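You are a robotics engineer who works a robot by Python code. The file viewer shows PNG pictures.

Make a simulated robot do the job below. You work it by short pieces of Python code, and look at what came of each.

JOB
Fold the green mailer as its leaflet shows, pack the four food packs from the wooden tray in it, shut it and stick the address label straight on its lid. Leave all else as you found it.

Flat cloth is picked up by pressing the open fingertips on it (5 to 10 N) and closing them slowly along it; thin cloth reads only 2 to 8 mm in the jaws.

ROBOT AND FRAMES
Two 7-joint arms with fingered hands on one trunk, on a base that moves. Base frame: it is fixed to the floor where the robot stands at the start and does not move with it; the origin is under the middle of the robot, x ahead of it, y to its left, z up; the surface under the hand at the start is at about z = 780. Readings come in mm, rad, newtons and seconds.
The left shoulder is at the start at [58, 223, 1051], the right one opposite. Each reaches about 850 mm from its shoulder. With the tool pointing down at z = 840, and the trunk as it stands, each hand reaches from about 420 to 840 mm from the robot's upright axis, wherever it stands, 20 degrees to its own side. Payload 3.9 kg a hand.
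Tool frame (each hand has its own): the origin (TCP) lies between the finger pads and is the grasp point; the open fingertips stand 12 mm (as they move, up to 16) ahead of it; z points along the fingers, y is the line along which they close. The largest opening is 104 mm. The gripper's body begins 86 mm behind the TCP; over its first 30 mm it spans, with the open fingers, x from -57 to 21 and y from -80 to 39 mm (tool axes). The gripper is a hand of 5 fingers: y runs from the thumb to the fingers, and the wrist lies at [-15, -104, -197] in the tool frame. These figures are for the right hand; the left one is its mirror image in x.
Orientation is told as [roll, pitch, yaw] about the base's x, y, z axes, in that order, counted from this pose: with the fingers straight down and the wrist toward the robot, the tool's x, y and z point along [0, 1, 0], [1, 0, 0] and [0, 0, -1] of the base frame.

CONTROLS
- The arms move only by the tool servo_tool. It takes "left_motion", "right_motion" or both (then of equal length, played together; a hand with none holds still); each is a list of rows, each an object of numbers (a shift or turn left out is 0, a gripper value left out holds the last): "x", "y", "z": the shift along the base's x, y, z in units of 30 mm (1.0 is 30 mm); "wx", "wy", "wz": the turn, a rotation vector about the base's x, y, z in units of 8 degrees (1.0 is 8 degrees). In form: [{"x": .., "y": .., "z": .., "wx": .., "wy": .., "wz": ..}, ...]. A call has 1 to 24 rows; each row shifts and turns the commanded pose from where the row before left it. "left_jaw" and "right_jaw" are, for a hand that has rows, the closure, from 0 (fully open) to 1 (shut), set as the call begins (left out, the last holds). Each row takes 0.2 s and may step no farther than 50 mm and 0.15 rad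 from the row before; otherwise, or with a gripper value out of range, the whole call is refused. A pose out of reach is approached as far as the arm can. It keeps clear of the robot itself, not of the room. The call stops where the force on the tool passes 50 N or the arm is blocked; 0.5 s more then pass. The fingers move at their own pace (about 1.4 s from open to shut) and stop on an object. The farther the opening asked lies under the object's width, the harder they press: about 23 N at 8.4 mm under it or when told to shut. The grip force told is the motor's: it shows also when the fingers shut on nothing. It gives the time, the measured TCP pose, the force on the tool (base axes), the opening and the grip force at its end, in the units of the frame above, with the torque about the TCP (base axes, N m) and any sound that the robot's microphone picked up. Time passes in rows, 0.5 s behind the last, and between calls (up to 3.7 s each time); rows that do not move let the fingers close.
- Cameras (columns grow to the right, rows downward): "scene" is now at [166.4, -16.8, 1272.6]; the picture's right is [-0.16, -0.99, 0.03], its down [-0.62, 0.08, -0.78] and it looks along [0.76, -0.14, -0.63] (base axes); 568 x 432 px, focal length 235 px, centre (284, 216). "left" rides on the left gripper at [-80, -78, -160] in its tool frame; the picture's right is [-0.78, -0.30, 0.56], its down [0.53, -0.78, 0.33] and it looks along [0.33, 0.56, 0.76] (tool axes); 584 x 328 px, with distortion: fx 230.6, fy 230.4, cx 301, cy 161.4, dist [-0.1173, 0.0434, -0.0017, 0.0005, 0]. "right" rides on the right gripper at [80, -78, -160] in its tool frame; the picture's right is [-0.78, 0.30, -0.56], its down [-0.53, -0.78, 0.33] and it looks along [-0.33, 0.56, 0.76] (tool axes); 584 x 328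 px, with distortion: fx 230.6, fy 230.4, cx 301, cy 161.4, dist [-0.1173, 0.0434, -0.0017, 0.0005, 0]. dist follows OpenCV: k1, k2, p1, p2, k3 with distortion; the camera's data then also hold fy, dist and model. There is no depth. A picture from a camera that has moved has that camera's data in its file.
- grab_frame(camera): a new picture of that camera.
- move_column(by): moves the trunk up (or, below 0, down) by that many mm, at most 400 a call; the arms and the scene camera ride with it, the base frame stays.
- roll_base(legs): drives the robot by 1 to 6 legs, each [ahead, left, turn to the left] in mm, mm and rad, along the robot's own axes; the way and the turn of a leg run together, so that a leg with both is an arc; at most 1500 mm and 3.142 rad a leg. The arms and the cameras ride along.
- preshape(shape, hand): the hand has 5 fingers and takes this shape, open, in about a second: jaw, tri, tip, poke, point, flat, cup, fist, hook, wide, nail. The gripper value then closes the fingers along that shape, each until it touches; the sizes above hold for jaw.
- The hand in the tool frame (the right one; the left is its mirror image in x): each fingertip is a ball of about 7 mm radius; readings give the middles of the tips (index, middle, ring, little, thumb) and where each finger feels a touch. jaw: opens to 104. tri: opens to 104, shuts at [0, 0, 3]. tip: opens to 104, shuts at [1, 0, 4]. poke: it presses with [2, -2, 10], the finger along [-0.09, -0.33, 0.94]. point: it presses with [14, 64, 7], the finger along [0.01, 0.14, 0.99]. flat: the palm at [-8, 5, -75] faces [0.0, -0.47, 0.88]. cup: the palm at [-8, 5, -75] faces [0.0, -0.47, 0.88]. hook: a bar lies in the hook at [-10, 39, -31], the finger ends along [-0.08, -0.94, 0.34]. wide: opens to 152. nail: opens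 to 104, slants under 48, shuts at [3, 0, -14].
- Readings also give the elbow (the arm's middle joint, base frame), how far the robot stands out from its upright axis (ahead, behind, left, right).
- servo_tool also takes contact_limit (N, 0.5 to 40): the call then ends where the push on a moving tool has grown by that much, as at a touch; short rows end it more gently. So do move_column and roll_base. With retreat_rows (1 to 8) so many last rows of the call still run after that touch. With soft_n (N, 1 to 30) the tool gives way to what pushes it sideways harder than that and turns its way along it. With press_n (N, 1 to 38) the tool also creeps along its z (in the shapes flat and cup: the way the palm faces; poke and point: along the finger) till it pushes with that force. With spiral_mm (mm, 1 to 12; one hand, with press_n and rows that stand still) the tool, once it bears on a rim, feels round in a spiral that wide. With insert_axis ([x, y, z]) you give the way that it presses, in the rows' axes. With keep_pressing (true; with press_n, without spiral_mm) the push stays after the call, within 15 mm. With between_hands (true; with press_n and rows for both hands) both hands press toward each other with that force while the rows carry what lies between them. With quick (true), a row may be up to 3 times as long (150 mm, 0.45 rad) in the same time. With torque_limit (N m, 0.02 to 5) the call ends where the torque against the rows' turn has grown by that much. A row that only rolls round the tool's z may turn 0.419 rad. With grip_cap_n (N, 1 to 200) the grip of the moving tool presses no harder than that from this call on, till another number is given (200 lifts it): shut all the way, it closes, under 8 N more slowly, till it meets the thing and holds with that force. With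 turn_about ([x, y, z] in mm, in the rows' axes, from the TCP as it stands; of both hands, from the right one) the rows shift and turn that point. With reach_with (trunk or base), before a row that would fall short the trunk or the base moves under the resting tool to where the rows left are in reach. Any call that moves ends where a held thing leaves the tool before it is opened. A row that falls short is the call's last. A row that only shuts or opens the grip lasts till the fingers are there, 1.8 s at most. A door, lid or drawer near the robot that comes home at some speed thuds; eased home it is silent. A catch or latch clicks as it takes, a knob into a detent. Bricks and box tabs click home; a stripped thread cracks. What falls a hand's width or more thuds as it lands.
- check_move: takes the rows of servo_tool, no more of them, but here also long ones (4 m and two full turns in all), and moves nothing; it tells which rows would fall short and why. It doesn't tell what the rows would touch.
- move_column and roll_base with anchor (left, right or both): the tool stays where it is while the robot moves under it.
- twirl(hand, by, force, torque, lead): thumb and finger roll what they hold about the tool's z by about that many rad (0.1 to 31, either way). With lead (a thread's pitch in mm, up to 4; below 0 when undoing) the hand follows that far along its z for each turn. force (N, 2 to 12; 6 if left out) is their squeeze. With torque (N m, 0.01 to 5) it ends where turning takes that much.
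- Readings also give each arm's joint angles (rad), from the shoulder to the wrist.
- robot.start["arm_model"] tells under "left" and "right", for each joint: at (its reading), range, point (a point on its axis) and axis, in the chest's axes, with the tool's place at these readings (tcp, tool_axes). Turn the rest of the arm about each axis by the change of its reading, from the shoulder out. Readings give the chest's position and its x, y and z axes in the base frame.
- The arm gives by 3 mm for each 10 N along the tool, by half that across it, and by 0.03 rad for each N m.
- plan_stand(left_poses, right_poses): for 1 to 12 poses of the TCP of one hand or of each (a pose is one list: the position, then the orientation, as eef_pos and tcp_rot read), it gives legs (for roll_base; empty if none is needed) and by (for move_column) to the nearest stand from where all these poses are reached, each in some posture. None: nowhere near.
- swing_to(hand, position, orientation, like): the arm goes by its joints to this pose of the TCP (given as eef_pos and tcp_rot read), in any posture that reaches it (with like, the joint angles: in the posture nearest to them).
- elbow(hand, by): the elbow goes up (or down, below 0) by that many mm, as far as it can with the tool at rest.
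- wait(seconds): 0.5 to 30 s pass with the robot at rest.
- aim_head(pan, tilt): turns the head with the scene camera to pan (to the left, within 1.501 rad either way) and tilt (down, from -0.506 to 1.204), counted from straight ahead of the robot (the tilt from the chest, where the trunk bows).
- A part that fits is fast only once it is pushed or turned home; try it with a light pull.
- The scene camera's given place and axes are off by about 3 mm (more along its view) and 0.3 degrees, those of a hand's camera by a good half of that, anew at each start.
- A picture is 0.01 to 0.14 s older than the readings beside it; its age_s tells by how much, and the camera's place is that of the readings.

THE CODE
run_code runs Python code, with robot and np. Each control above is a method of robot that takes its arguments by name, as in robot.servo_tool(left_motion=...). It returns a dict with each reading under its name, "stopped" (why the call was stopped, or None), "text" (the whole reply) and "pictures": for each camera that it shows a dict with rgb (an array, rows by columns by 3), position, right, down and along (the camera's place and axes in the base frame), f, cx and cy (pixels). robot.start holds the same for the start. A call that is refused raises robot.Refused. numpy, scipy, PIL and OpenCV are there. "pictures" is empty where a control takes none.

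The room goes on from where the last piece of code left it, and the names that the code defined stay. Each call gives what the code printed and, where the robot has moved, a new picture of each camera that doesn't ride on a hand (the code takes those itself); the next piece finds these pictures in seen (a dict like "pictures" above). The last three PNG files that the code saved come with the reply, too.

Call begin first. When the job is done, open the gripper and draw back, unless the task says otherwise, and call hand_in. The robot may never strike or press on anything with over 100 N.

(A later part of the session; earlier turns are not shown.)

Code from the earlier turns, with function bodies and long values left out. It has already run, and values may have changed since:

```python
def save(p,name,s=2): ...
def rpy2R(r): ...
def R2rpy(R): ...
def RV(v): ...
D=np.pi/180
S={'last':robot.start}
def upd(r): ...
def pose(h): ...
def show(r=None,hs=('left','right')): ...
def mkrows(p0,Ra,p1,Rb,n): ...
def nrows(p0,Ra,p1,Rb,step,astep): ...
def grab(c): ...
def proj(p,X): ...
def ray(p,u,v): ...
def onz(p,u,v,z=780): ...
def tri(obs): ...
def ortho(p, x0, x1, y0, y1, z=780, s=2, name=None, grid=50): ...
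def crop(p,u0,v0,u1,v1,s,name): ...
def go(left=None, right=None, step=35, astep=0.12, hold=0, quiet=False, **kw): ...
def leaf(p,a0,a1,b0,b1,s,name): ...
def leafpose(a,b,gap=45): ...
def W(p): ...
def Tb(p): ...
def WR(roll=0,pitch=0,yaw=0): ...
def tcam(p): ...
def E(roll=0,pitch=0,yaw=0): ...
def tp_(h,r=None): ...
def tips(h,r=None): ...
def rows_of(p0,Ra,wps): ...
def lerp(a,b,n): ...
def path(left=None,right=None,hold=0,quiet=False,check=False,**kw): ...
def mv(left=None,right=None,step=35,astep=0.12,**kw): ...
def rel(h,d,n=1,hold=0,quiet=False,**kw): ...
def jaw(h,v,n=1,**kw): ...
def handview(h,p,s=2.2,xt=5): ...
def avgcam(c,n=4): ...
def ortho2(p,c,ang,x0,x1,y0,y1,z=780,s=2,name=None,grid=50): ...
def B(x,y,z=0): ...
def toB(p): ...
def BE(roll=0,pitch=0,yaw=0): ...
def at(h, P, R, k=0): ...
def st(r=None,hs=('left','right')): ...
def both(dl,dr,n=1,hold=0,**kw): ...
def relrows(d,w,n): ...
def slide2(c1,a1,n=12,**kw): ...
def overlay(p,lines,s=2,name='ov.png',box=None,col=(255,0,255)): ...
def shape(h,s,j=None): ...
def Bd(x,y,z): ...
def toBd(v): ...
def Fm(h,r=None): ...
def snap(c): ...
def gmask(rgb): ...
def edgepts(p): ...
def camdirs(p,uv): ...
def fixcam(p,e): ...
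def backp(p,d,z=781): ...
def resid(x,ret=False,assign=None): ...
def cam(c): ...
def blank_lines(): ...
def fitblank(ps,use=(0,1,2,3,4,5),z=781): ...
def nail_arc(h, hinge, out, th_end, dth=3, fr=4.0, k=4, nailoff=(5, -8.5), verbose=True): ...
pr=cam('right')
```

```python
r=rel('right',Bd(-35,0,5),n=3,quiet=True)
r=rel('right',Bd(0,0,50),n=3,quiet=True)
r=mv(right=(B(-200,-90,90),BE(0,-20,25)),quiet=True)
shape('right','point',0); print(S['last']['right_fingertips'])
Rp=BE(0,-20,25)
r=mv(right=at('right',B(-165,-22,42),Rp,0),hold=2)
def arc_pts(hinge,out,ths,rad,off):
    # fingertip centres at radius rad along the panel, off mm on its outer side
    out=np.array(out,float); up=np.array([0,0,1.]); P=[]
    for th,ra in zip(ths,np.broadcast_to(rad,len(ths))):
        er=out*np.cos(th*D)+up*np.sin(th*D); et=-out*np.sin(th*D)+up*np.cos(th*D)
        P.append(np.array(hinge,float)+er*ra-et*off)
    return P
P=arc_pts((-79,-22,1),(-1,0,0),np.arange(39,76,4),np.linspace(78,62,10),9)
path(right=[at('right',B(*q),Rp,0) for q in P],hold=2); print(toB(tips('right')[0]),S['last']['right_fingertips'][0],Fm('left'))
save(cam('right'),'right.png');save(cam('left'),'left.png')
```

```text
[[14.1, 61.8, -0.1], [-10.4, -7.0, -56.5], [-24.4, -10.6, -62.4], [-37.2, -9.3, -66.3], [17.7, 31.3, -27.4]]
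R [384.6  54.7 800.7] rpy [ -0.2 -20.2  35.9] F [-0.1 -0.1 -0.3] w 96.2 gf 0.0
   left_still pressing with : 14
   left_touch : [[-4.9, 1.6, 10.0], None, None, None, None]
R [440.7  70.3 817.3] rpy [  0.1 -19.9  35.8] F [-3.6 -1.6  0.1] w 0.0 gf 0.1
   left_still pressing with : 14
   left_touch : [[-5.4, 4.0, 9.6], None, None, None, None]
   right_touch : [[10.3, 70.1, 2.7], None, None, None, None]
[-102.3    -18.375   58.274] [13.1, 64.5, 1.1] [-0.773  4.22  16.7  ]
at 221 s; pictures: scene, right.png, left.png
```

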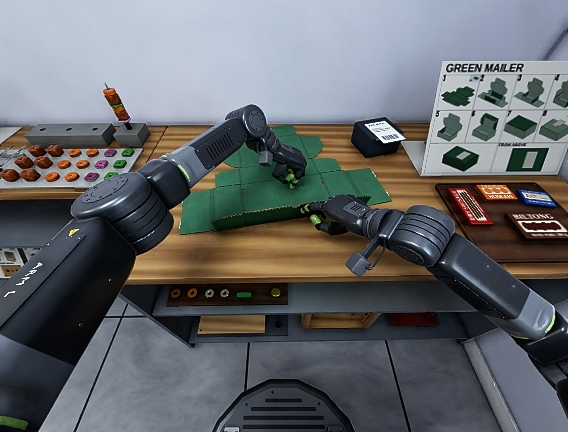

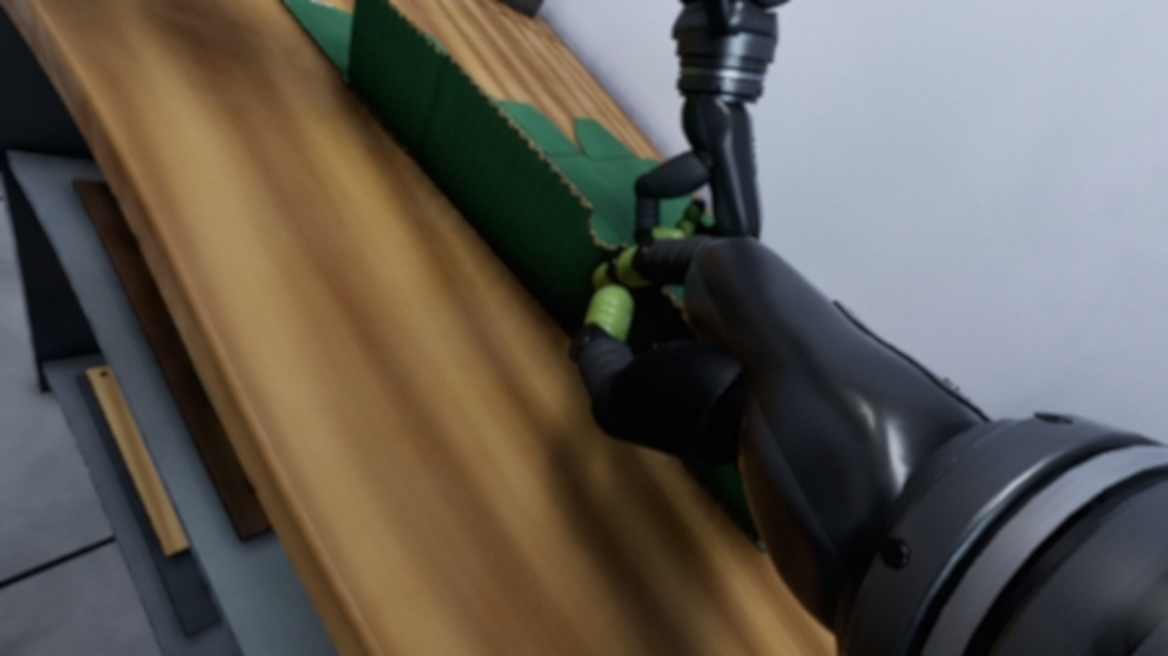

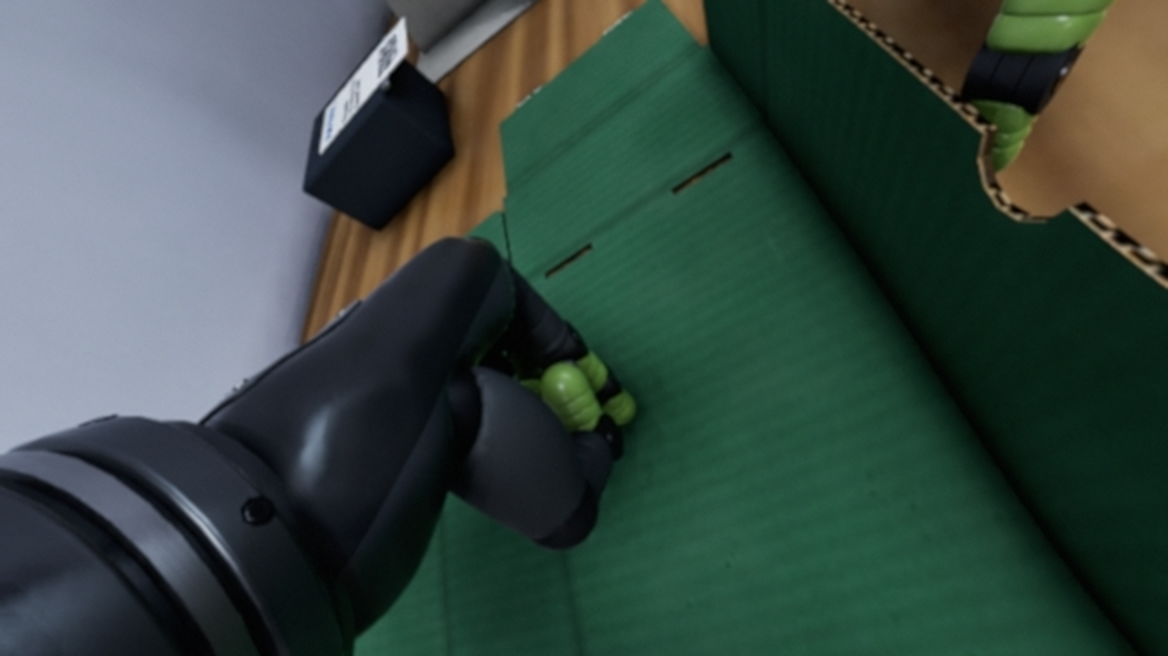

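```python
P=arc_pts((-79,-22,1),(-1,0,0),np.arange(78,107,4),62,9)
path(right=[at('right',B(*q),Rp,0) for q in P],hold=4); print(toB(tips('right')[0]),S['last']['right_fingertips'][0],Fm('left'))
rel('right',Bd(-45,0,5),n=5,hold=3)
ANG=dict(front=90,back=0,lid=0,tuck=0,efl=0,efr=0,ebl=0,ebr=0,sl=0,sr=0,il=0,ir=0,dl=0,dr=0)
def model(A=None):
    A=dict(ANG,**(A or {})); P={}; Z=np.array([0,0,1.])
    def add(n,o,e1,e2,pts): P[n]=np.array([o+a*e1+b*e2 for a,b in pts+[pts[0]]])
    def fold(d,n,a): return d*np.cos(a*D)+n*np.sin(a*D), n*np.cos(a*D)-d*np.sin(a*D)
    X=np.array([1.,0,0]);Y=np.array([0,1.,0]); FR={}
    add('base',Z*1.2,X,Y,[(-79,-124),(79,-124),(79,124),(-79,124)])
    for nm,sx,H in (('front',-1,79),('back',1,77.5)):
        o=X*79*sx+Z*1.2; d,n=fold(X*sx,Z,A[nm]); add(nm,o,d,Y,[(0,-121),(H,-121),(H,121),(0,121)]); FR[nm]=(o,d,n)
        for s,sn in ((1,'l'),(-1,'r')):
            k='e'+nm[0]+sn; e,n2=fold(Y*s,n,A[k]); add(k,o+Y*s*121,d,e,[(3,0),(3,75),(61,75),(74,49),(77,0)]); FR[k]=(o+Y*s*121,e,n2)
    o,d,n=FR['back']; o=o+d*77.5; d,n=fold(d,n,A['lid']); add('lid',o,d,Y,[(0,-112),(155.5,-112),(155.5,112),(0,112)]); FR['lid']=(o,d,n)
    for s,sn in ((1,'l'),(-1,'r')):
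        e,n2=fold(Y*s,n,A['d'+sn]); add('d'+sn,o+Y*s*112,d,e,[(2,0),(12,27),(35,50),(72,70),(124,70),(150,0)]); FR['d'+sn]=(o+Y*s*112,e,n2)
    o=o+d*155.5; d,n=fold(d,n,A['tuck']); add('tuck',o,d,Y,[(0,-108),(58,-108),(72,-94),(72,94),(58,108),(0,108)]); FR['tuck']=(o,d,n)
    for s,sn in ((1,'l'),(-1,'r')):
        o=Y*s*124+Z*1.2; d,n=fold(Y*s,Z,A['s'+sn]); add('s'+sn,o,d,X,[(0,-79),(78,-79),(78,79),(0,79)]); FR['s'+sn]=(o,d,n)
        o=o+d*78; d,n=fold(d,n,A['i'+sn]/2); o=o+d*6.5; d,n=fold(d,n,A['i'+sn]/2); add('i'+sn,o,d,X,[(0,-77),(77,-74),(77,74),(0,77)]); FR['i'+sn]=(o,d,n)
    model.FR=FR
    return P
def ov(c,A=None,only=None,s=2,name=None,box=None,p=None):
    p=p or cam(c); M=model(A)
    Ls=[]
    for k,l in M.items():
        if only and k not in only: continue
        l=np.array([B(*q) for q in l])
        for i in range(len(l)-1):
            pts=np.linspace(l[i],l[i+1],12); X=pts-p['position']; zc=X@p['along']
            ok=(zc>15)&(np.hypot(X@p['right'],X@p['down'])<1.9*zc)
            if ok.sum()>1: Ls.append(pts[ok])
    overlay(p,Ls,s,name or c+'.png',box); return p
ov('left',only=['base','front','efl','efr']); ov('right',only=['base','front','efl','efr']);
```

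```text
R [471.9  71.2 822. ] rpy [  0.2 -19.8  35.8] F [-3.9  0.1 -0.2] w 0.0 gf 0.1
   left_still pressing with : 14
   left_touch : [[-5.5, 5.4, 10.2], None, None, None, None]
   right_touch : [[9.6, 69.4, 5.3], None, None, None, None]
[-74.019 -24.525  62.995] [13.0, 61.8, 0.0] [ 0.717  3.322 16.86 ]
R [429.5  62.7 827.5] rpy [  0.3 -19.8  35.4] F [ 0.1  0.1 -0.2] w 95.7 gf 0.2
   left_still pressing with : 14
   left_touch : [[-5.2, 4.6, 11.1], None, None, None, None]
at 226 s; pictures: scene, left.png, right.png
```

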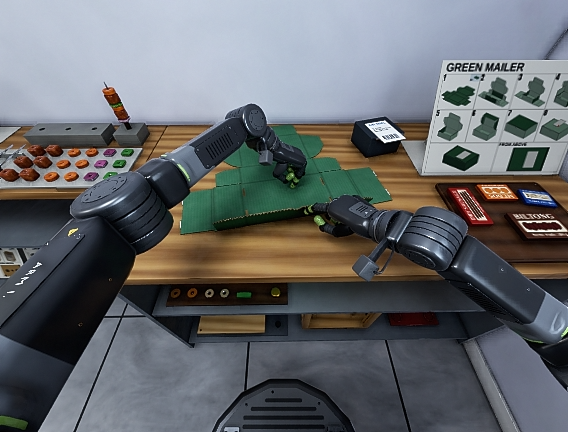

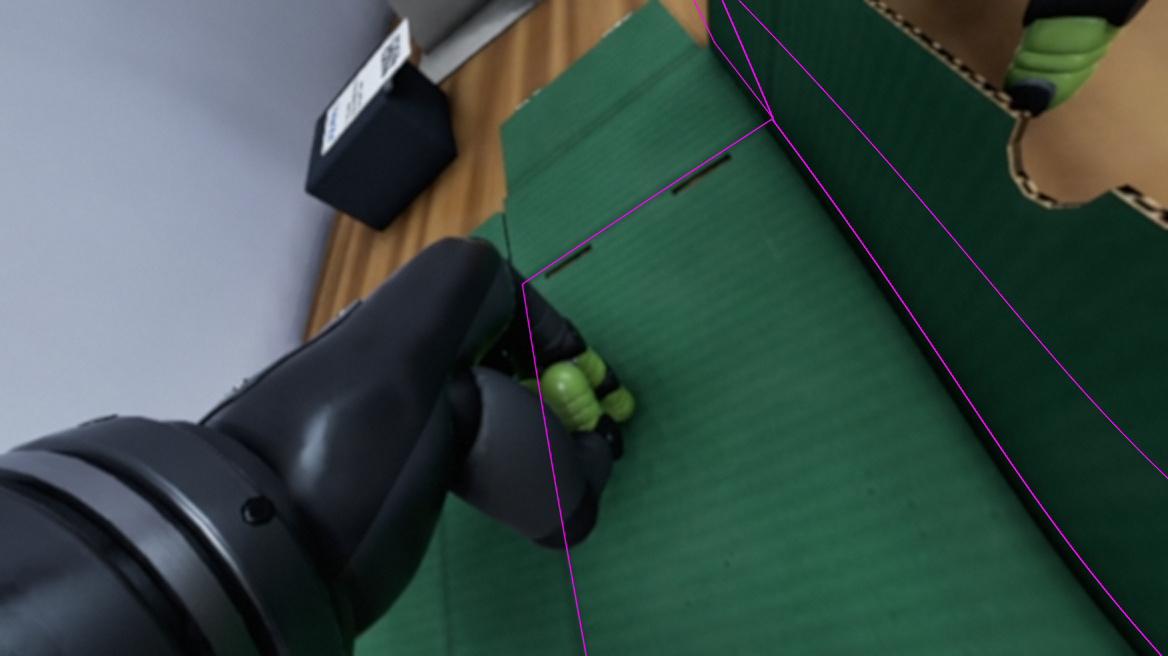

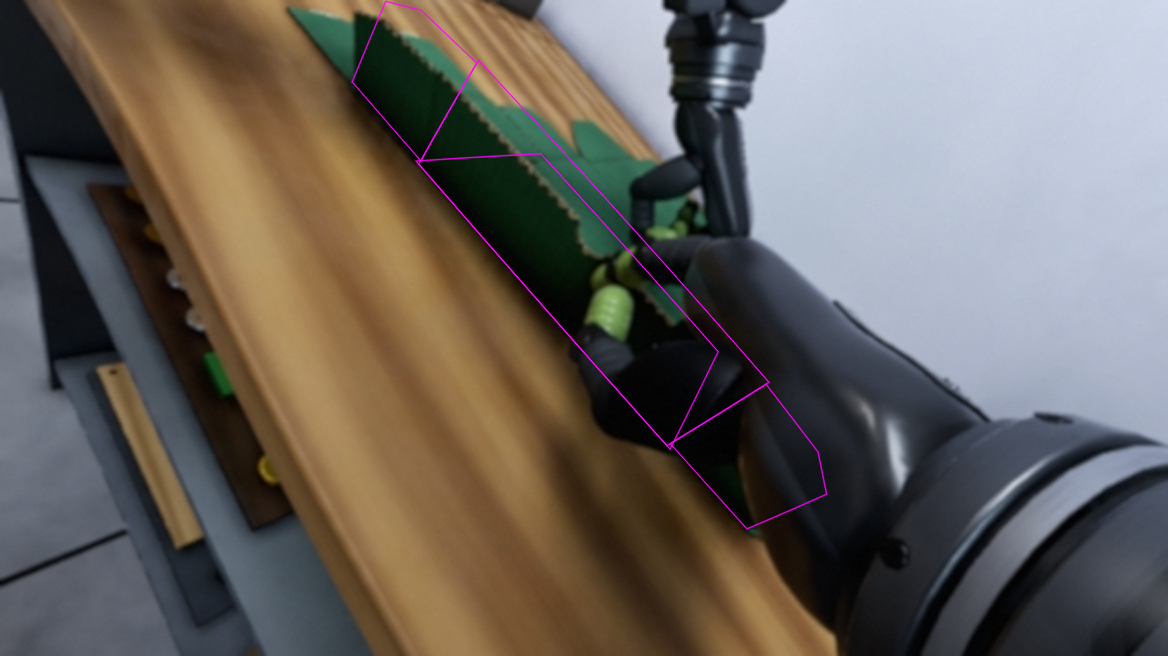

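```python
def angle_px(p,u,v,o,d,n,H):
    # panel angle from a pixel on a line at radius H from the hinge (o; d flat direction; n normal), box frame
    c=toB(p['position'])-np.array(o,float); w=toBd(ray(p,u,v)); d=np.array(d,float); n=np.array(n,float)
    a=np.array([c@d,c@n]); b=np.array([w@d,w@n]); ts=np.roots([b@b,2*a@b,a@a-H*H])
    return [round(float(np.degrees(np.arctan2(*(a+b*t.real)[::-1]))),1) for t in sorted(ts,key=lambda t:t.real)]
pl=cam('left'); print(angle_px(pl,470,27,(-79,0,1.2),(-1,0,0),(0,0,1),79))
P=arc_pts((-79,-22,1),(-1,0,0),np.arange(70,129,5.8),63,9)
path(right=[at('right',B(*q),Rp,0) for q in P],hold=5); print(toB(tips('right')[0]),S['last']['right_fingertips'][0],Fm('left'))
pl1=ov('left',dict(front=128),only=['base','front','efl','efr'],name='l1.png')
P=arc_pts((-79,-22,1),(-1,0,0),np.arange(120,64,-7),63,9)
path(right=[at('right',B(*q),Rp,0) for q in P],hold=3)
pl=ov('left',only=['base','front','efl','efr'])
```

```text
[72.7, -14.9]
R [496.4  79.2 814.2] rpy [  0.  -20.5  35.8] F [-3.8 -0.5  1. ] w 0.0 gf 0.1
   left_still pressing with : 14
   left_touch : [[-6.9, -9.5, 6.9], None, None, None, None]
   right_touch : [[9.9, 71.2, 4.3], None, None, None, None]
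[-47.11  -19.497  56.661] [14.0, 64.1, 0.0] [ 2.549 -3.94  12.2  ]
R [435.8  64.9 815.2] rpy [ -0.3 -19.4  35.5] F [-0.  -0.3 -0. ] w 96.0 gf 0.0
   left_still pressing with : 14
   left_touch : [[-7.6, -8.0, 7.1], None, None, None, None]
at 233 s; pictures: scene, l1.png, left.png
```

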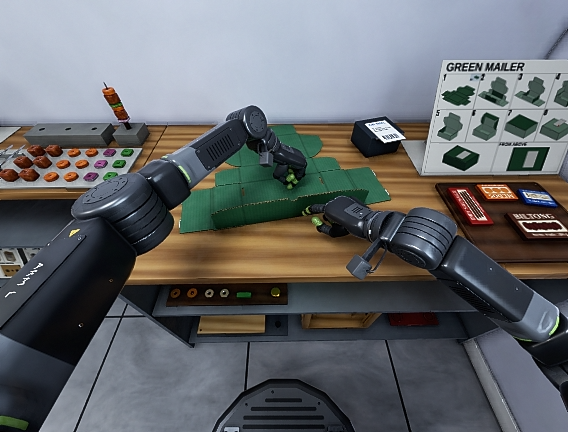

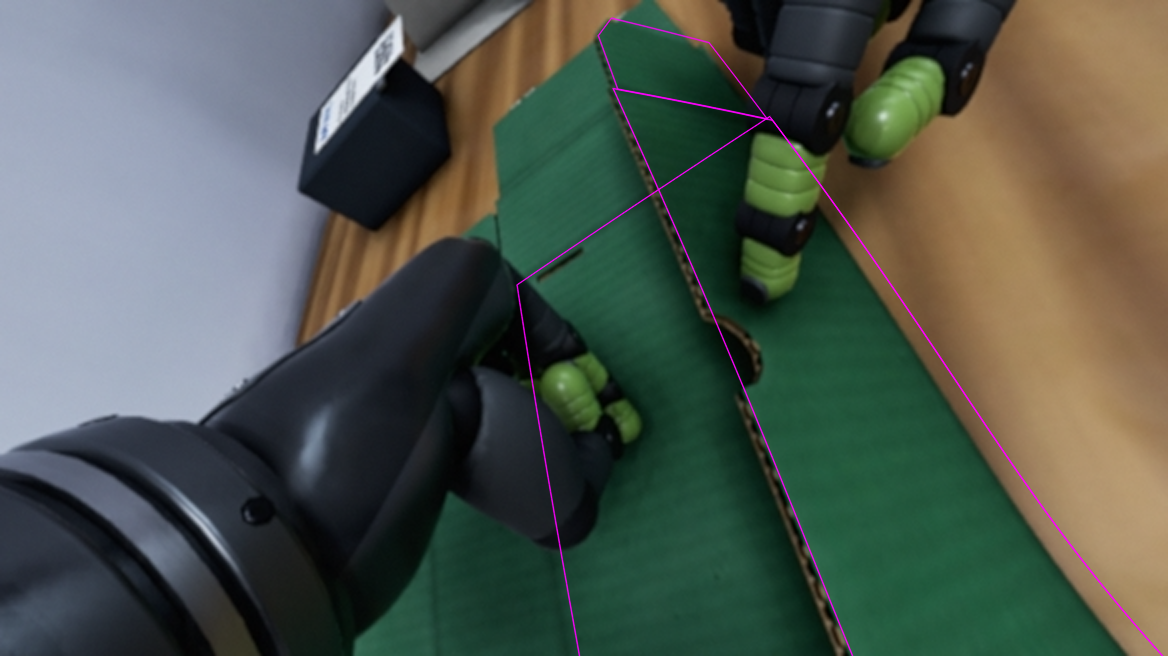

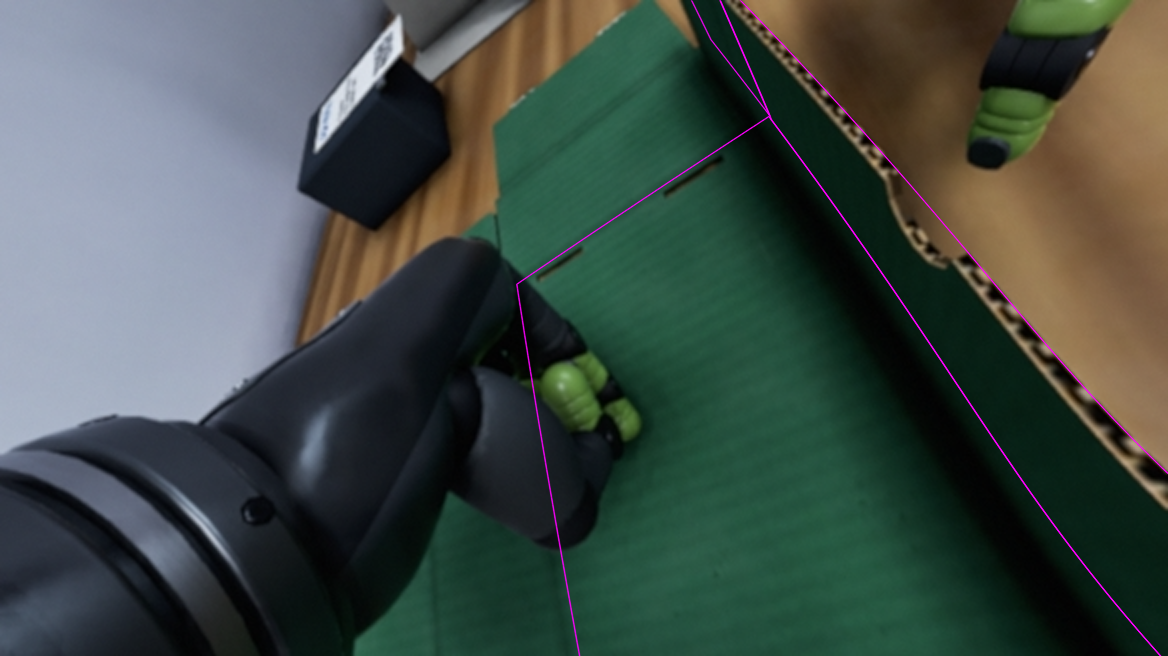

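```python
r=rel('left',[0,0,70],n=4,quiet=True)
r=mv(left=([560,400,930],E(0,0,-50)),right=(B(-190,-110,110),BE(0,0,0)),quiet=True)
shape('right','jaw',0.45)
x=fitblank([cam('scene'),cam('left'),cam('right')],use=(3,4,5,6,7,8)); BX={'c':x[:2],'a':x[2]}
r=mv(right=(B(-79,-35,115),BE(0,0,0)),quiet=True)
r=mv(right=(B(-79,-35,56),BE(0,0,0)),hold=2,step=15)
print(r['right_fingertips'])
ov('right',only=['base','front','efl','efr']); ov('left');
```

```text
fit [585.714 153.542  10.764] n [ 52  95 102  27  39  40] rms 0.8573808256550024
R [515.9 105.9 835.5] rpy [ 0.1 -0.1 10.8] F [0.1 0.1 0. ] w 56.5 gf 0.1
[[6.4, 34.9, 4.1], [-10.4, 36.2, 4.5], [-27.3, 35.8, 0.1], [-42.0, 38.0, -11.3], [-0.3, -37.3, 2.7]]
at 243 s; pictures: scene, right.png, left.png
```

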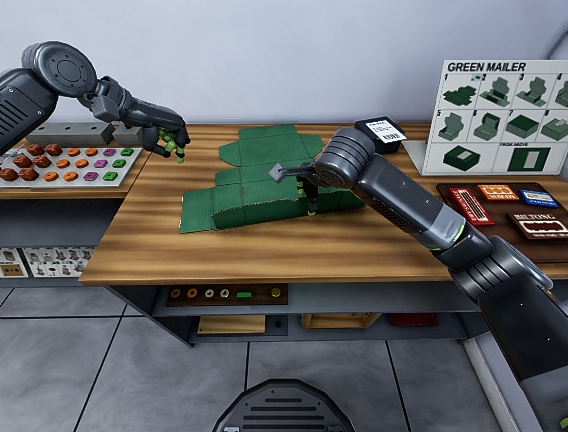

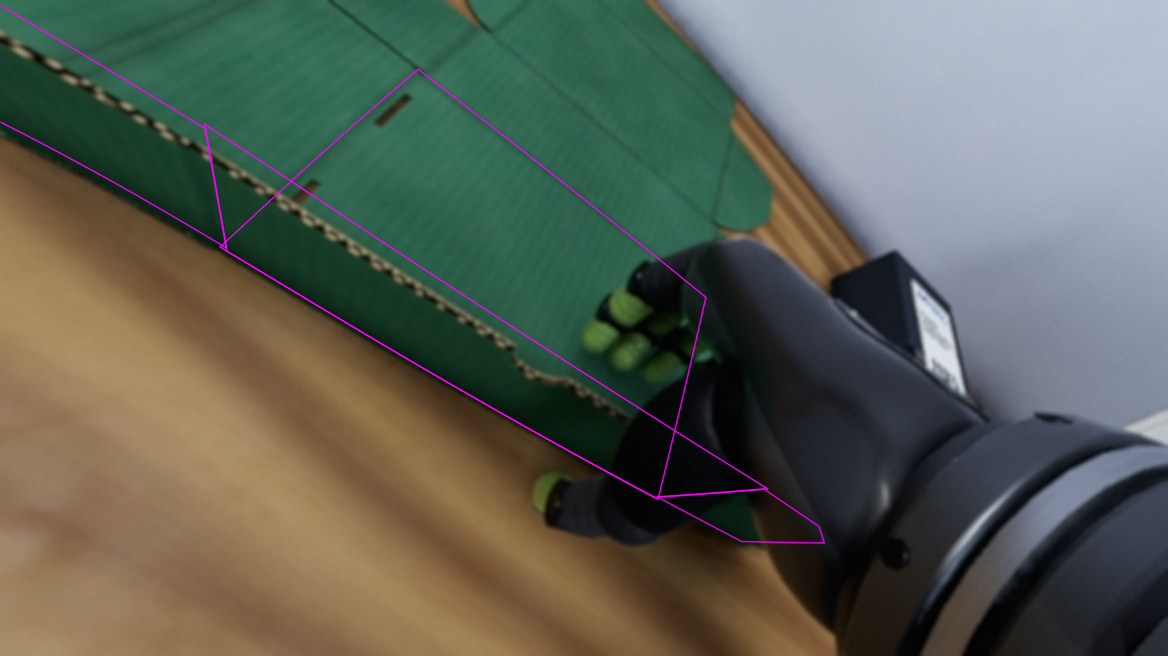

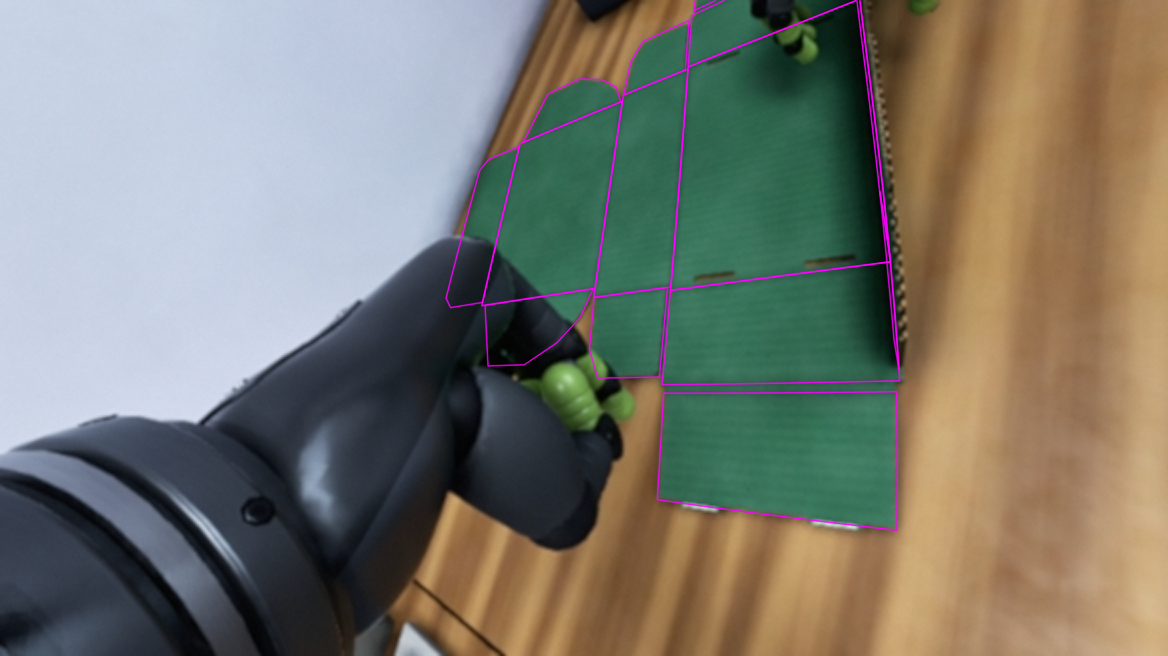

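```python
r=rel('right',Bd(-3,0,0),quiet=True)
r=jaw('right',1.0,n=8,grip_cap_n=15); st(r,('right',)); print(r['right_fingertips'])
def drag(h,c1,a1,n=14,dz=0):
    da=a1-BX['a']; c0=np.array([*BX['c'],0]); c1_=np.array([*c1,0]); p,R=tp_(h)
    wp=[(c0+(c1_-c0)*k/n+RV([0,0,da*D*k/n])@(p-c0)+[0,0,dz],RV([0,0,da*D*k/n])@R) for k in range(1,n+1)]
    r=path(**{h:wp},hold=2); BX['c']=np.array(c1,float); BX['a']=a1; return r
drag('right',[495,160],0)
x=fitblank([cam('scene'),cam('left'),cam('right')],use=(3,4,5,6,7,8)); BX={'c':x[:2],'a':x[2]}
ov('scene',s=3,box=(120,100,450,320));
```

```text
R [513.2 103.9 836.1] rpy [ 0.1 -0.1 10.9] F [-0.1  0.1  0.2] w 0.2 gf 14.9
   right_touch : [[1.9, -2.7, 3.9], [-11.7, -2.3, 3.6], [-26.9, -3.1, 1.3], None, [-0.6, -5.8, 1.7]]
[[1.9, 0.7, 3.1], [-11.2, 1.8, 2.1], [-26.8, 1.9, 0.9], [-43.0, 2.6, -11.7], [-1.1, -11.2, 3.3]]
R [412.8 124.3 835.8] rpy [-0.2 -0.1  0.1] F [ 0.3  0.7 -0.1] w 0.2 gf 15.4
   right_touch : [[7.0, -0.7, 4.7], [-10.5, -2.3, 4.1], [-28.3, -2.6, 0.5], None, [0.0, -5.1, 2.2]]
fit [497.455 156.281  -2.475] n [ 68 106  91 139  60  45] rms 0.911544749605271
at 251 s; pictures: scene, scene.png
```

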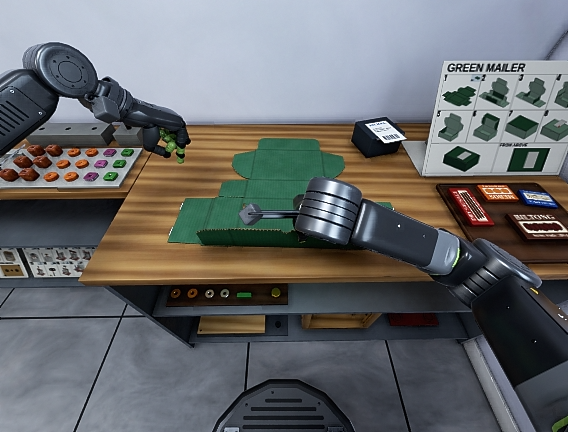

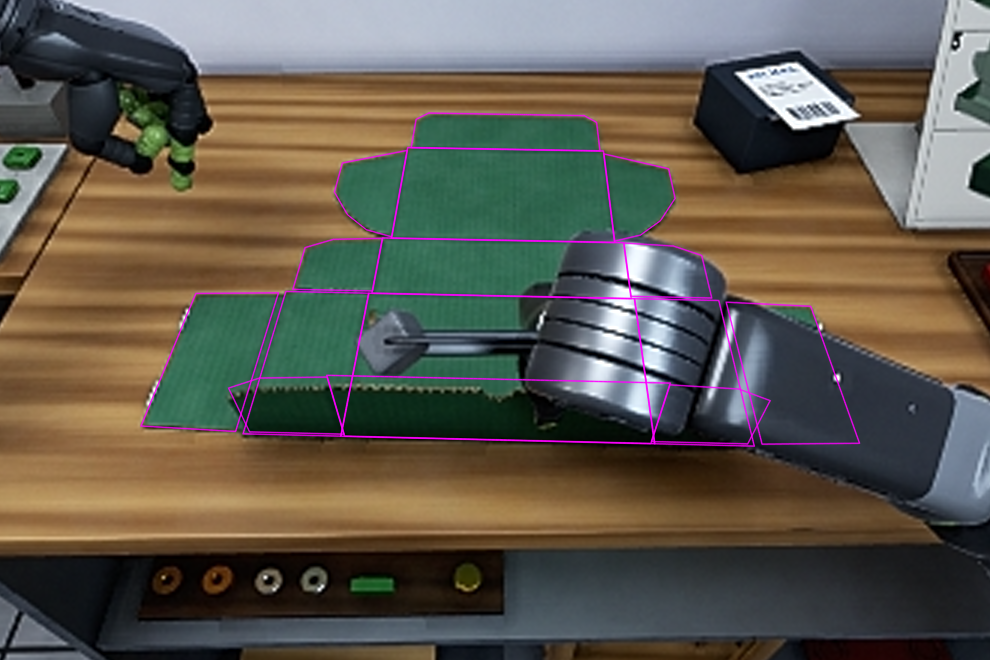

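```python
r=mv(left=at('left',B(142,75,70),BE(0,0,-80)),quiet=True)
r=mv(left=at('left',B(142,75,14),BE(0,0,-80)),hold=1,quiet=True)
r=rel('left',[0,0,0],n=8,press_n=5)
p0,Ra=tp_('right'); Hh=B(79,0,1); ax=Bd(0,1,0)
def tiltpose(a,k=0.82): return (Hh+RV(ax*a*D)@(p0-Hh),RV(ax*a*k*D)@Ra)
path(right=[tiltpose(a) for a in np.arange(3,57,3)],check=True)
r=path(right=[tiltpose(a) for a in np.arange(2,21,2)],hold=3); st(r)
save(cam('left'),'left.png')
```

```text
L [643.6 233.  800.5] rpy [ -0.3   0.1 -82.2] F [-0. -0. -0.] w 0.1 gf 0.2
   right_touch : [[5.6, -2.1, 4.2], [-9.6, -2.3, 4.2], [-28.3, -3.8, 0.3], None, [-0.7, -4.9, 2.2]]
every row is in reach
right fingertips at the last pose, as now bent (base frame): [[528.0, -107.0, 940.0], [521.0, -123.0, 938.0], [515.0, -139.0, 942.0], [516.0, -156.0, 950.0], [517.0, -110.0, 948.0]]
R [442.1 122.6 889.4] rpy [ 0.6 16.4  0.2] F [-0.3 -0.1 -1. ] w 0.2 gf 15.1
   left_touch : [[-5.3, 3.3, 10.8], None, None, None, None]
   right_touch : [[6.6, -2.2, 4.6], [-11.3, -3.0, 4.3], [-28.1, -4.2, 0.1], None, [-1.1, -5.1, 1.7]]
L [644.2 233.1 800.5] rpy [ -0.1  -0.1 -82.1] F [ 0.4 -0.1  0.9] w 0.1 gf 0.1
R [442.1 122.6 889.4] rpy [ 0.6 16.4  0.2] F [-0.3 -0.1 -1. ] w 0.2 gf 15.1
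   left_touch : [[-5.3, 3.3, 10.8], None, None, None, None]
   right_touch : [[6.6, -2.2, 4.6], [-11.3, -3.0, 4.3], [-28.1, -4.2, 0.1], None, [-1.1, -5.1, 1.7]]
at 259 s; pictures: scene, left.png
```

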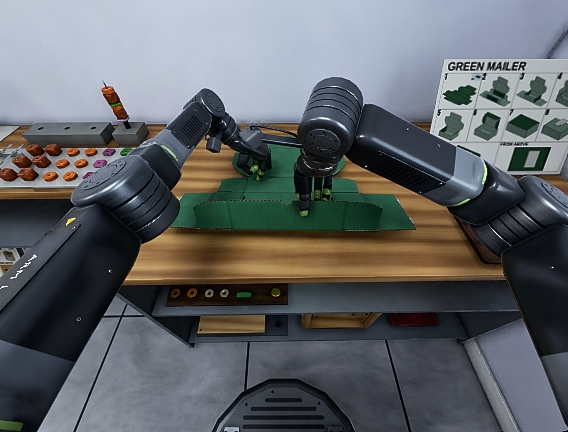

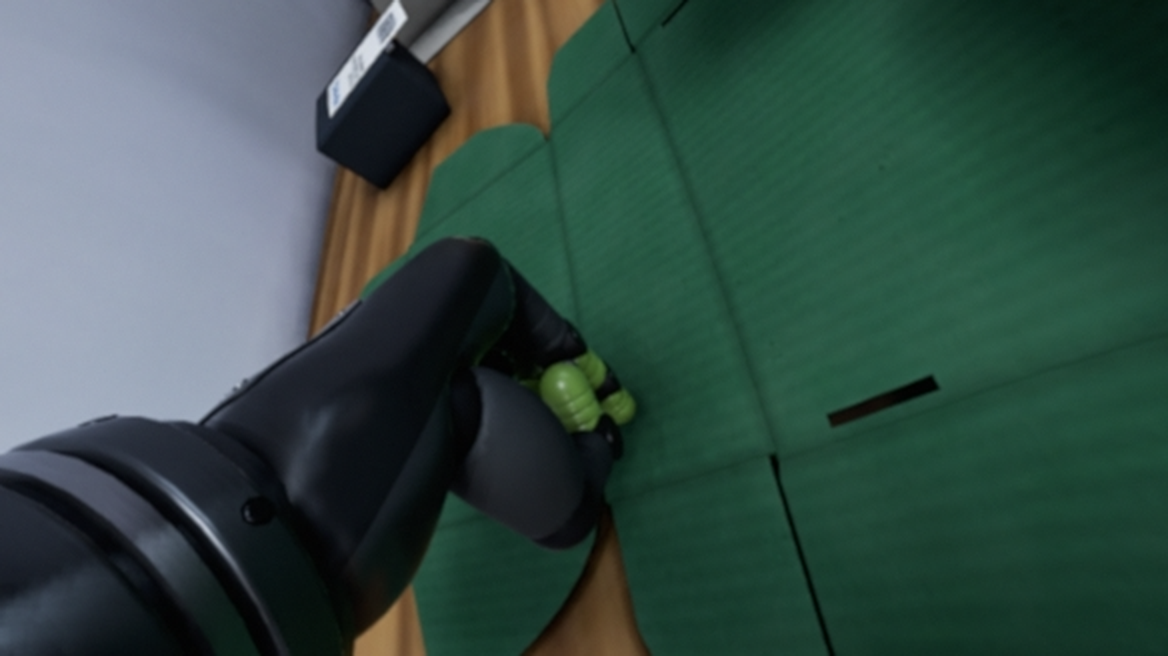

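```python
for i in range(6):
    r=rel('left',[0,0,-1.8],hold=3,quiet=True); print(toB(tips('left')[0]),Fm('left'),Fm('right'))
    if Fm('left')[2]>6: break
print(r['text'][-900:])
```

```text
[140.36   84.467  16.902] [ 0.059 -0.612  1.15 ] [ 0.023 -0.022 -1.42 ]
[140.765  84.339  14.802] [ 0.434 -0.293  1.78 ] [-0.079  0.173 -1.08 ]
[140.727  84.198  14.401] [ 0.748 -0.614  4.16 ] [-0.435  0.36  -1.05 ]
[139.1   83.97  13.99] [ 0.869 -0.067  5.16 ] [-0.192  0.261 -1.26 ]
[140.083  82.62   13.497] [0.346 1.329 9.33 ] [ 0.205 -0.22  -2.15 ]
s: [452.4, -75.7, 889.2]
right_tcp_rot: [0.011, 0.285, -0.432]
right_wrist_force: [-1.1, -0.4, -1.9]
right_mean force: [0.08, -0.29, -2.15]
right_ft_torque: [-0.03, -0.01, 0.03]
right_width: 0.2
right_finger_force: 14.8
right_shape: jaw
right_fingertips: [[5.8, 2.0, 4.4], [-11.3, 3.5, 4.1], [-27.4, 0.8, 0.4], [-43.0, 2.6, -11.7], [-0.5, -9.1, 3.7]]
right_touch: [[5.7, -2.3, 4.5], [-10.6, -3.3, 3.1], [-27.9, -3.5, 0.3], -, [-0.5, -4.6, 1.4]]
right_joint angles: [1.56, 0.398, -1.166, 1.81, 1.119, -1.82, 1.239]
right_elbow: [213.8, -285.2, 1000.4]
left joints allow a turn about the tool's z of: [0.0, 0.0]
trunk travel left (down, up): [-173.0, 218.0]
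robot x, y, heading: [27.7, 174.3, -0.445]
stands out: [754.0, 424.0, 284.0, 402.0]
chest position: [47.6, 163.9, 1055.4]
chest axes: [[0.8877, -0.4277, -0.1706], [0.4341, 0.9009, 0.0001], [0.1537, -0.0742, 0.9853]]
head pan, tilt: [0.0, 0.698]
at 264 s; pictures: scene
```

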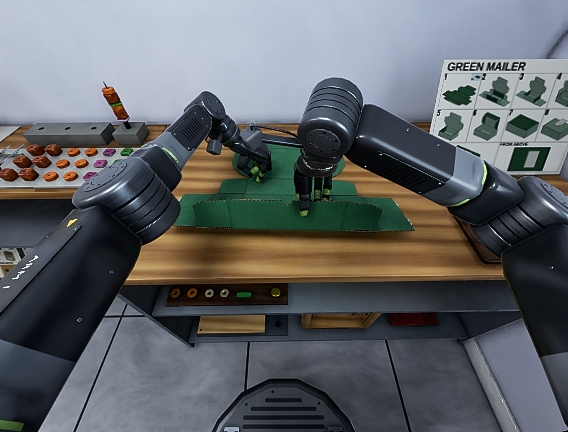

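```python
print(r['left_joint angles'],Tb(r['left_elbow']))
r=path(right=[tiltpose(a) for a in np.arange(22,41,2)],hold=3); st(r); print(toB(tips('left')[0]))
save(cam('left'),'left.png')
```

```text
[1.625, 0.01, -1.234, 0.178, 1.852, -1.34, -1.358] [ 339.747  370.275 1018.7  ]
R [486.4 121.5 925.4] rpy [ 1.8 33.3  0.3] F [-2.7 -0.4 -0.7] w 0.2 gf 15.0
   left_touch : [[-5.6, -1.9, 9.6], None, None, None, None]
   right_touch : [[5.6, -3.0, 3.4], [-11.8, -2.6, 3.1], [-27.0, -3.5, 0.2], [-43.3, -2.9, -12.3], [-0.9, -6.6, 2.7]]
L [643.1 230.3 794.9] rpy [  0.2  -0.3 -82.3] F [ 3.5 -2.6  7.8] w 0.1 gf 0.1
R [486.4 121.5 925.4] rpy [ 1.8 33.3  0.3] F [-2.7 -0.4 -0.7] w 0.2 gf 15.0
   left_touch : [[-5.6, -1.9, 9.6], None, None, None, None]
   right_touch : [[5.6, -3.0, 3.4], [-11.8, -2.6, 3.1], [-27.0, -3.5, 0.2], [-43.3, -2.9, -12.3], [-0.9, -6.6, 2.7]]
[138.736  82.815  14.072]
at 267 s; pictures: scene, left.png
```

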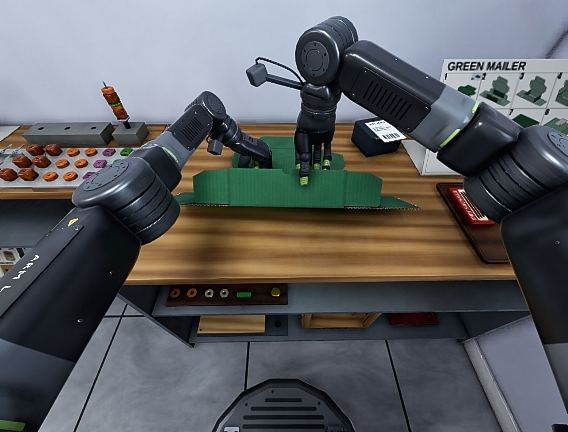

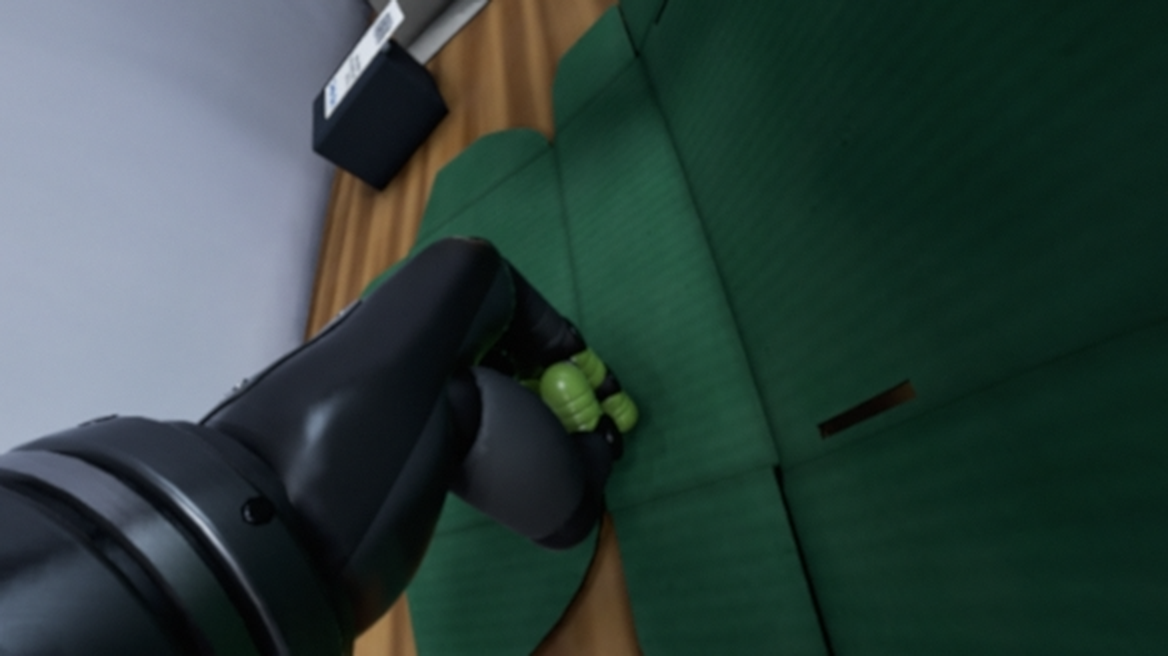

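```python
print(toB(cam('left')['position']))
r=path(right=[tiltpose(a) for a in np.arange(42,49,2)],hold=4); st(r)
r=path(right=[tiltpose(a) for a in np.arange(45,32,-3)],hold=2); st(r)
r=rel('left',Bd(-5,25,45),n=4,quiet=True)
r=mv(left=(B(60,330,170),BE(0,0,-60)),quiet=True)
r=path(right=[tiltpose(a) for a in np.arange(30,-1,-3)],hold=3); st(r)
ANG.update(front=80,back=33)
ov('left');
```

```text
[ 50.135 143.428 172.904]
R [510.6 118.2 939. ] rpy [ 2.1 39.1  0.9] F [-2.6 -0.4 -0.5] w 0.2 gf 15.6
   left_touch : [[-6.6, -8.2, 6.6], None, None, None, None]
   right_touch : [[5.5, -2.6, 2.5], [-11.3, -3.1, 3.9], [-26.4, -3.0, 0.3], [-43.3, -2.4, -13.0], [-1.2, -6.2, 3.2]]
L [643.7 233.1 794.1] rpy [  0.    0.1 -82.3] F [2.  0.1 6. ] w 0.1 gf 0.1
R [510.6 118.2 939. ] rpy [ 2.1 39.1  0.9] F [-2.6 -0.4 -0.5] w 0.2 gf 15.6
   left_touch : [[-6.6, -8.2, 6.6], None, None, None, None]
   right_touch : [[5.5, -2.6, 2.5], [-11.3, -3.1, 3.9], [-26.4, -3.0, 0.3], [-43.3, -2.4, -13.0], [-1.2, -6.2, 3.2]]
R [471.2 120.8 914.4] rpy [ 1.3 27.3 -0.2] F [ 0.   0.4 -1.6] w 0.2 gf 15.2
   left_touch : [[-7.1, -8.4, 6.5], None, None, None, None]
   right_touch : [[5.1, -2.7, 3.8], [-10.5, -3.7, 4.4], [-26.7, -3.0, 0.8], [-44.0, -4.4, -11.4], [0.1, -5.8, 1.1]]
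L [642.9 231.8 792.4] rpy [ -0.1   0.1 -82.3] F [-0.2  0.7  3.9] w 0.1 gf 0.1
R [471.2 120.8 914.4] rpy [ 1.3 27.3 -0.2] F [ 0.   0.4 -1.6] w 0.2 gf 15.2
   left_touch : [[-7.1, -8.4, 6.5], None, None, None, None]
   right_touch : [[5.1, -2.7, 3.8], [-10.5, -3.7, 4.4], [-26.7, -3.0, 0.8], [-44.0, -4.4, -11.4], [0.1, -5.8, 1.1]]
R [414.5 123.  836.3] rpy [-0.5  0.3 -0.2] F [0.5 0.1 0.1] w 0.2 gf 15.4
   right_touch : [[4.1, -1.8, 4.3], [-11.2, -3.5, 4.3], [-28.1, -4.0, 0.4], None, [-0.9, -5.0, 1.3]]
L [571.9 482.1 950.4] rpy [  0.1  -0.1 -62.5] F [0.  0.1 0.3] w 0.1 gf 0.0
R [414.5 123.  836.3] rpy [-0.5  0.3 -0.2] F [0.5 0.1 0.1] w 0.2 gf 15.4
   right_touch : [[4.1, -1.8, 4.3], [-11.2, -3.5, 4.3], [-28.1, -4.0, 0.4], None, [-0.9, -5.0, 1.3]]
at 278 s; pictures: scene, left.png
```

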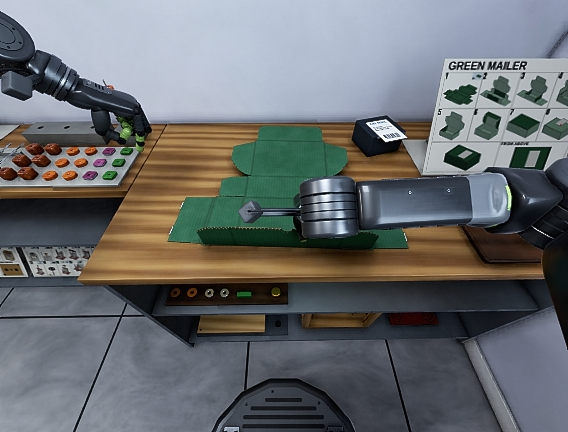

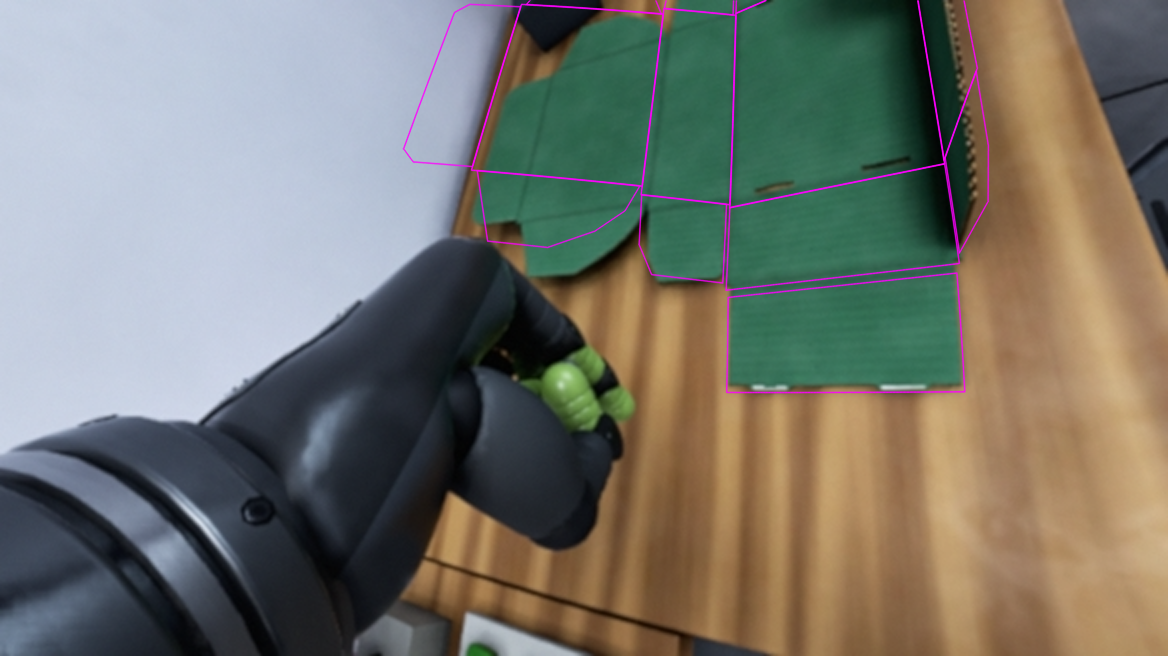

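```python
r=mv(left=([520,540,980],E(0,0,-60)),quiet=True)
def dragwp(h,c1,a1,n=14,dz=0):
    da=a1-BX['a']; c0=np.array([*BX['c'],0]); c1_=np.array([*c1,0]); p,R=tp_(h)
    return [(c0+(c1_-c0)*k/n+RV([0,0,da*D*k/n])@(p-c0)+[0,0,dz],RV([0,0,da*D*k/n])@R) for k in range(1,n+1)]
print(S['last']['right_joint angles'],Tb(S['last']['right_elbow']))
path(right=dragwp('right',[490,90],80,22),check=True)
```

```text
[1.705, 0.49, -1.576, 2.129, 0.892, -1.609, 1.614] [ 304.294 -193.753 1039.4  ]
every row is in reach
right fingertips at the last pose, as now bent (base frame): [[462.0, -209.0, 832.0], [476.0, -217.0, 832.0], [490.0, -228.0, 836.0], [501.0, -236.0, 848.0], [460.0, -222.0, 833.0]]
at 279 s; pictures: scene
```

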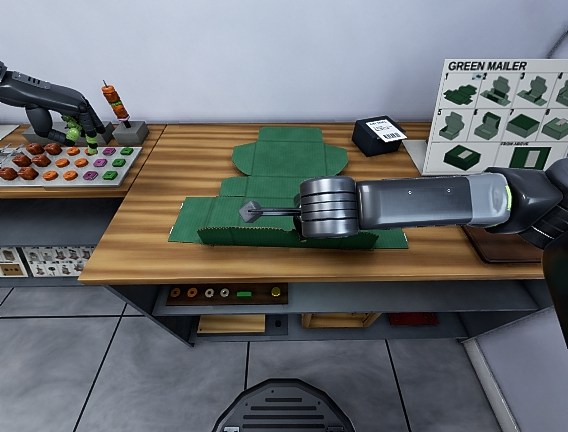

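```python
r=path(right=dragwp('right',[490,90],80,22),hold=2); BX={'c':np.array([490.,90]),'a':80}
ps=cam('scene');pl=cam('left');pr=cam('right')
x=fitblank([ps,pl,pr],use=(3,4,5)); BX={'c':x[:2],'a':x[2]}
ANG.update(back=17,front=85)
ov('scene',s=3,box=(60,100,450,350),p=ps); ov('left',p=pl); ov('right',p=pr);
```

```text
R [512.4   2.2 835.3] rpy [-0.2  0.1 82.5] F [ 0.4 -0.5  0.6] w 0.2 gf 15.0
   right_touch : [[7.3, 0.4, 5.3], [-10.2, -2.5, 3.7], [-27.1, -6.0, -0.4], None, [-1.3, -2.9, 0.5]]
fit [542.27  184.889  69.211] n [19] rms 0.6904346262874286
at 285 s; pictures: scene, scene.png, left.png, right.png
```

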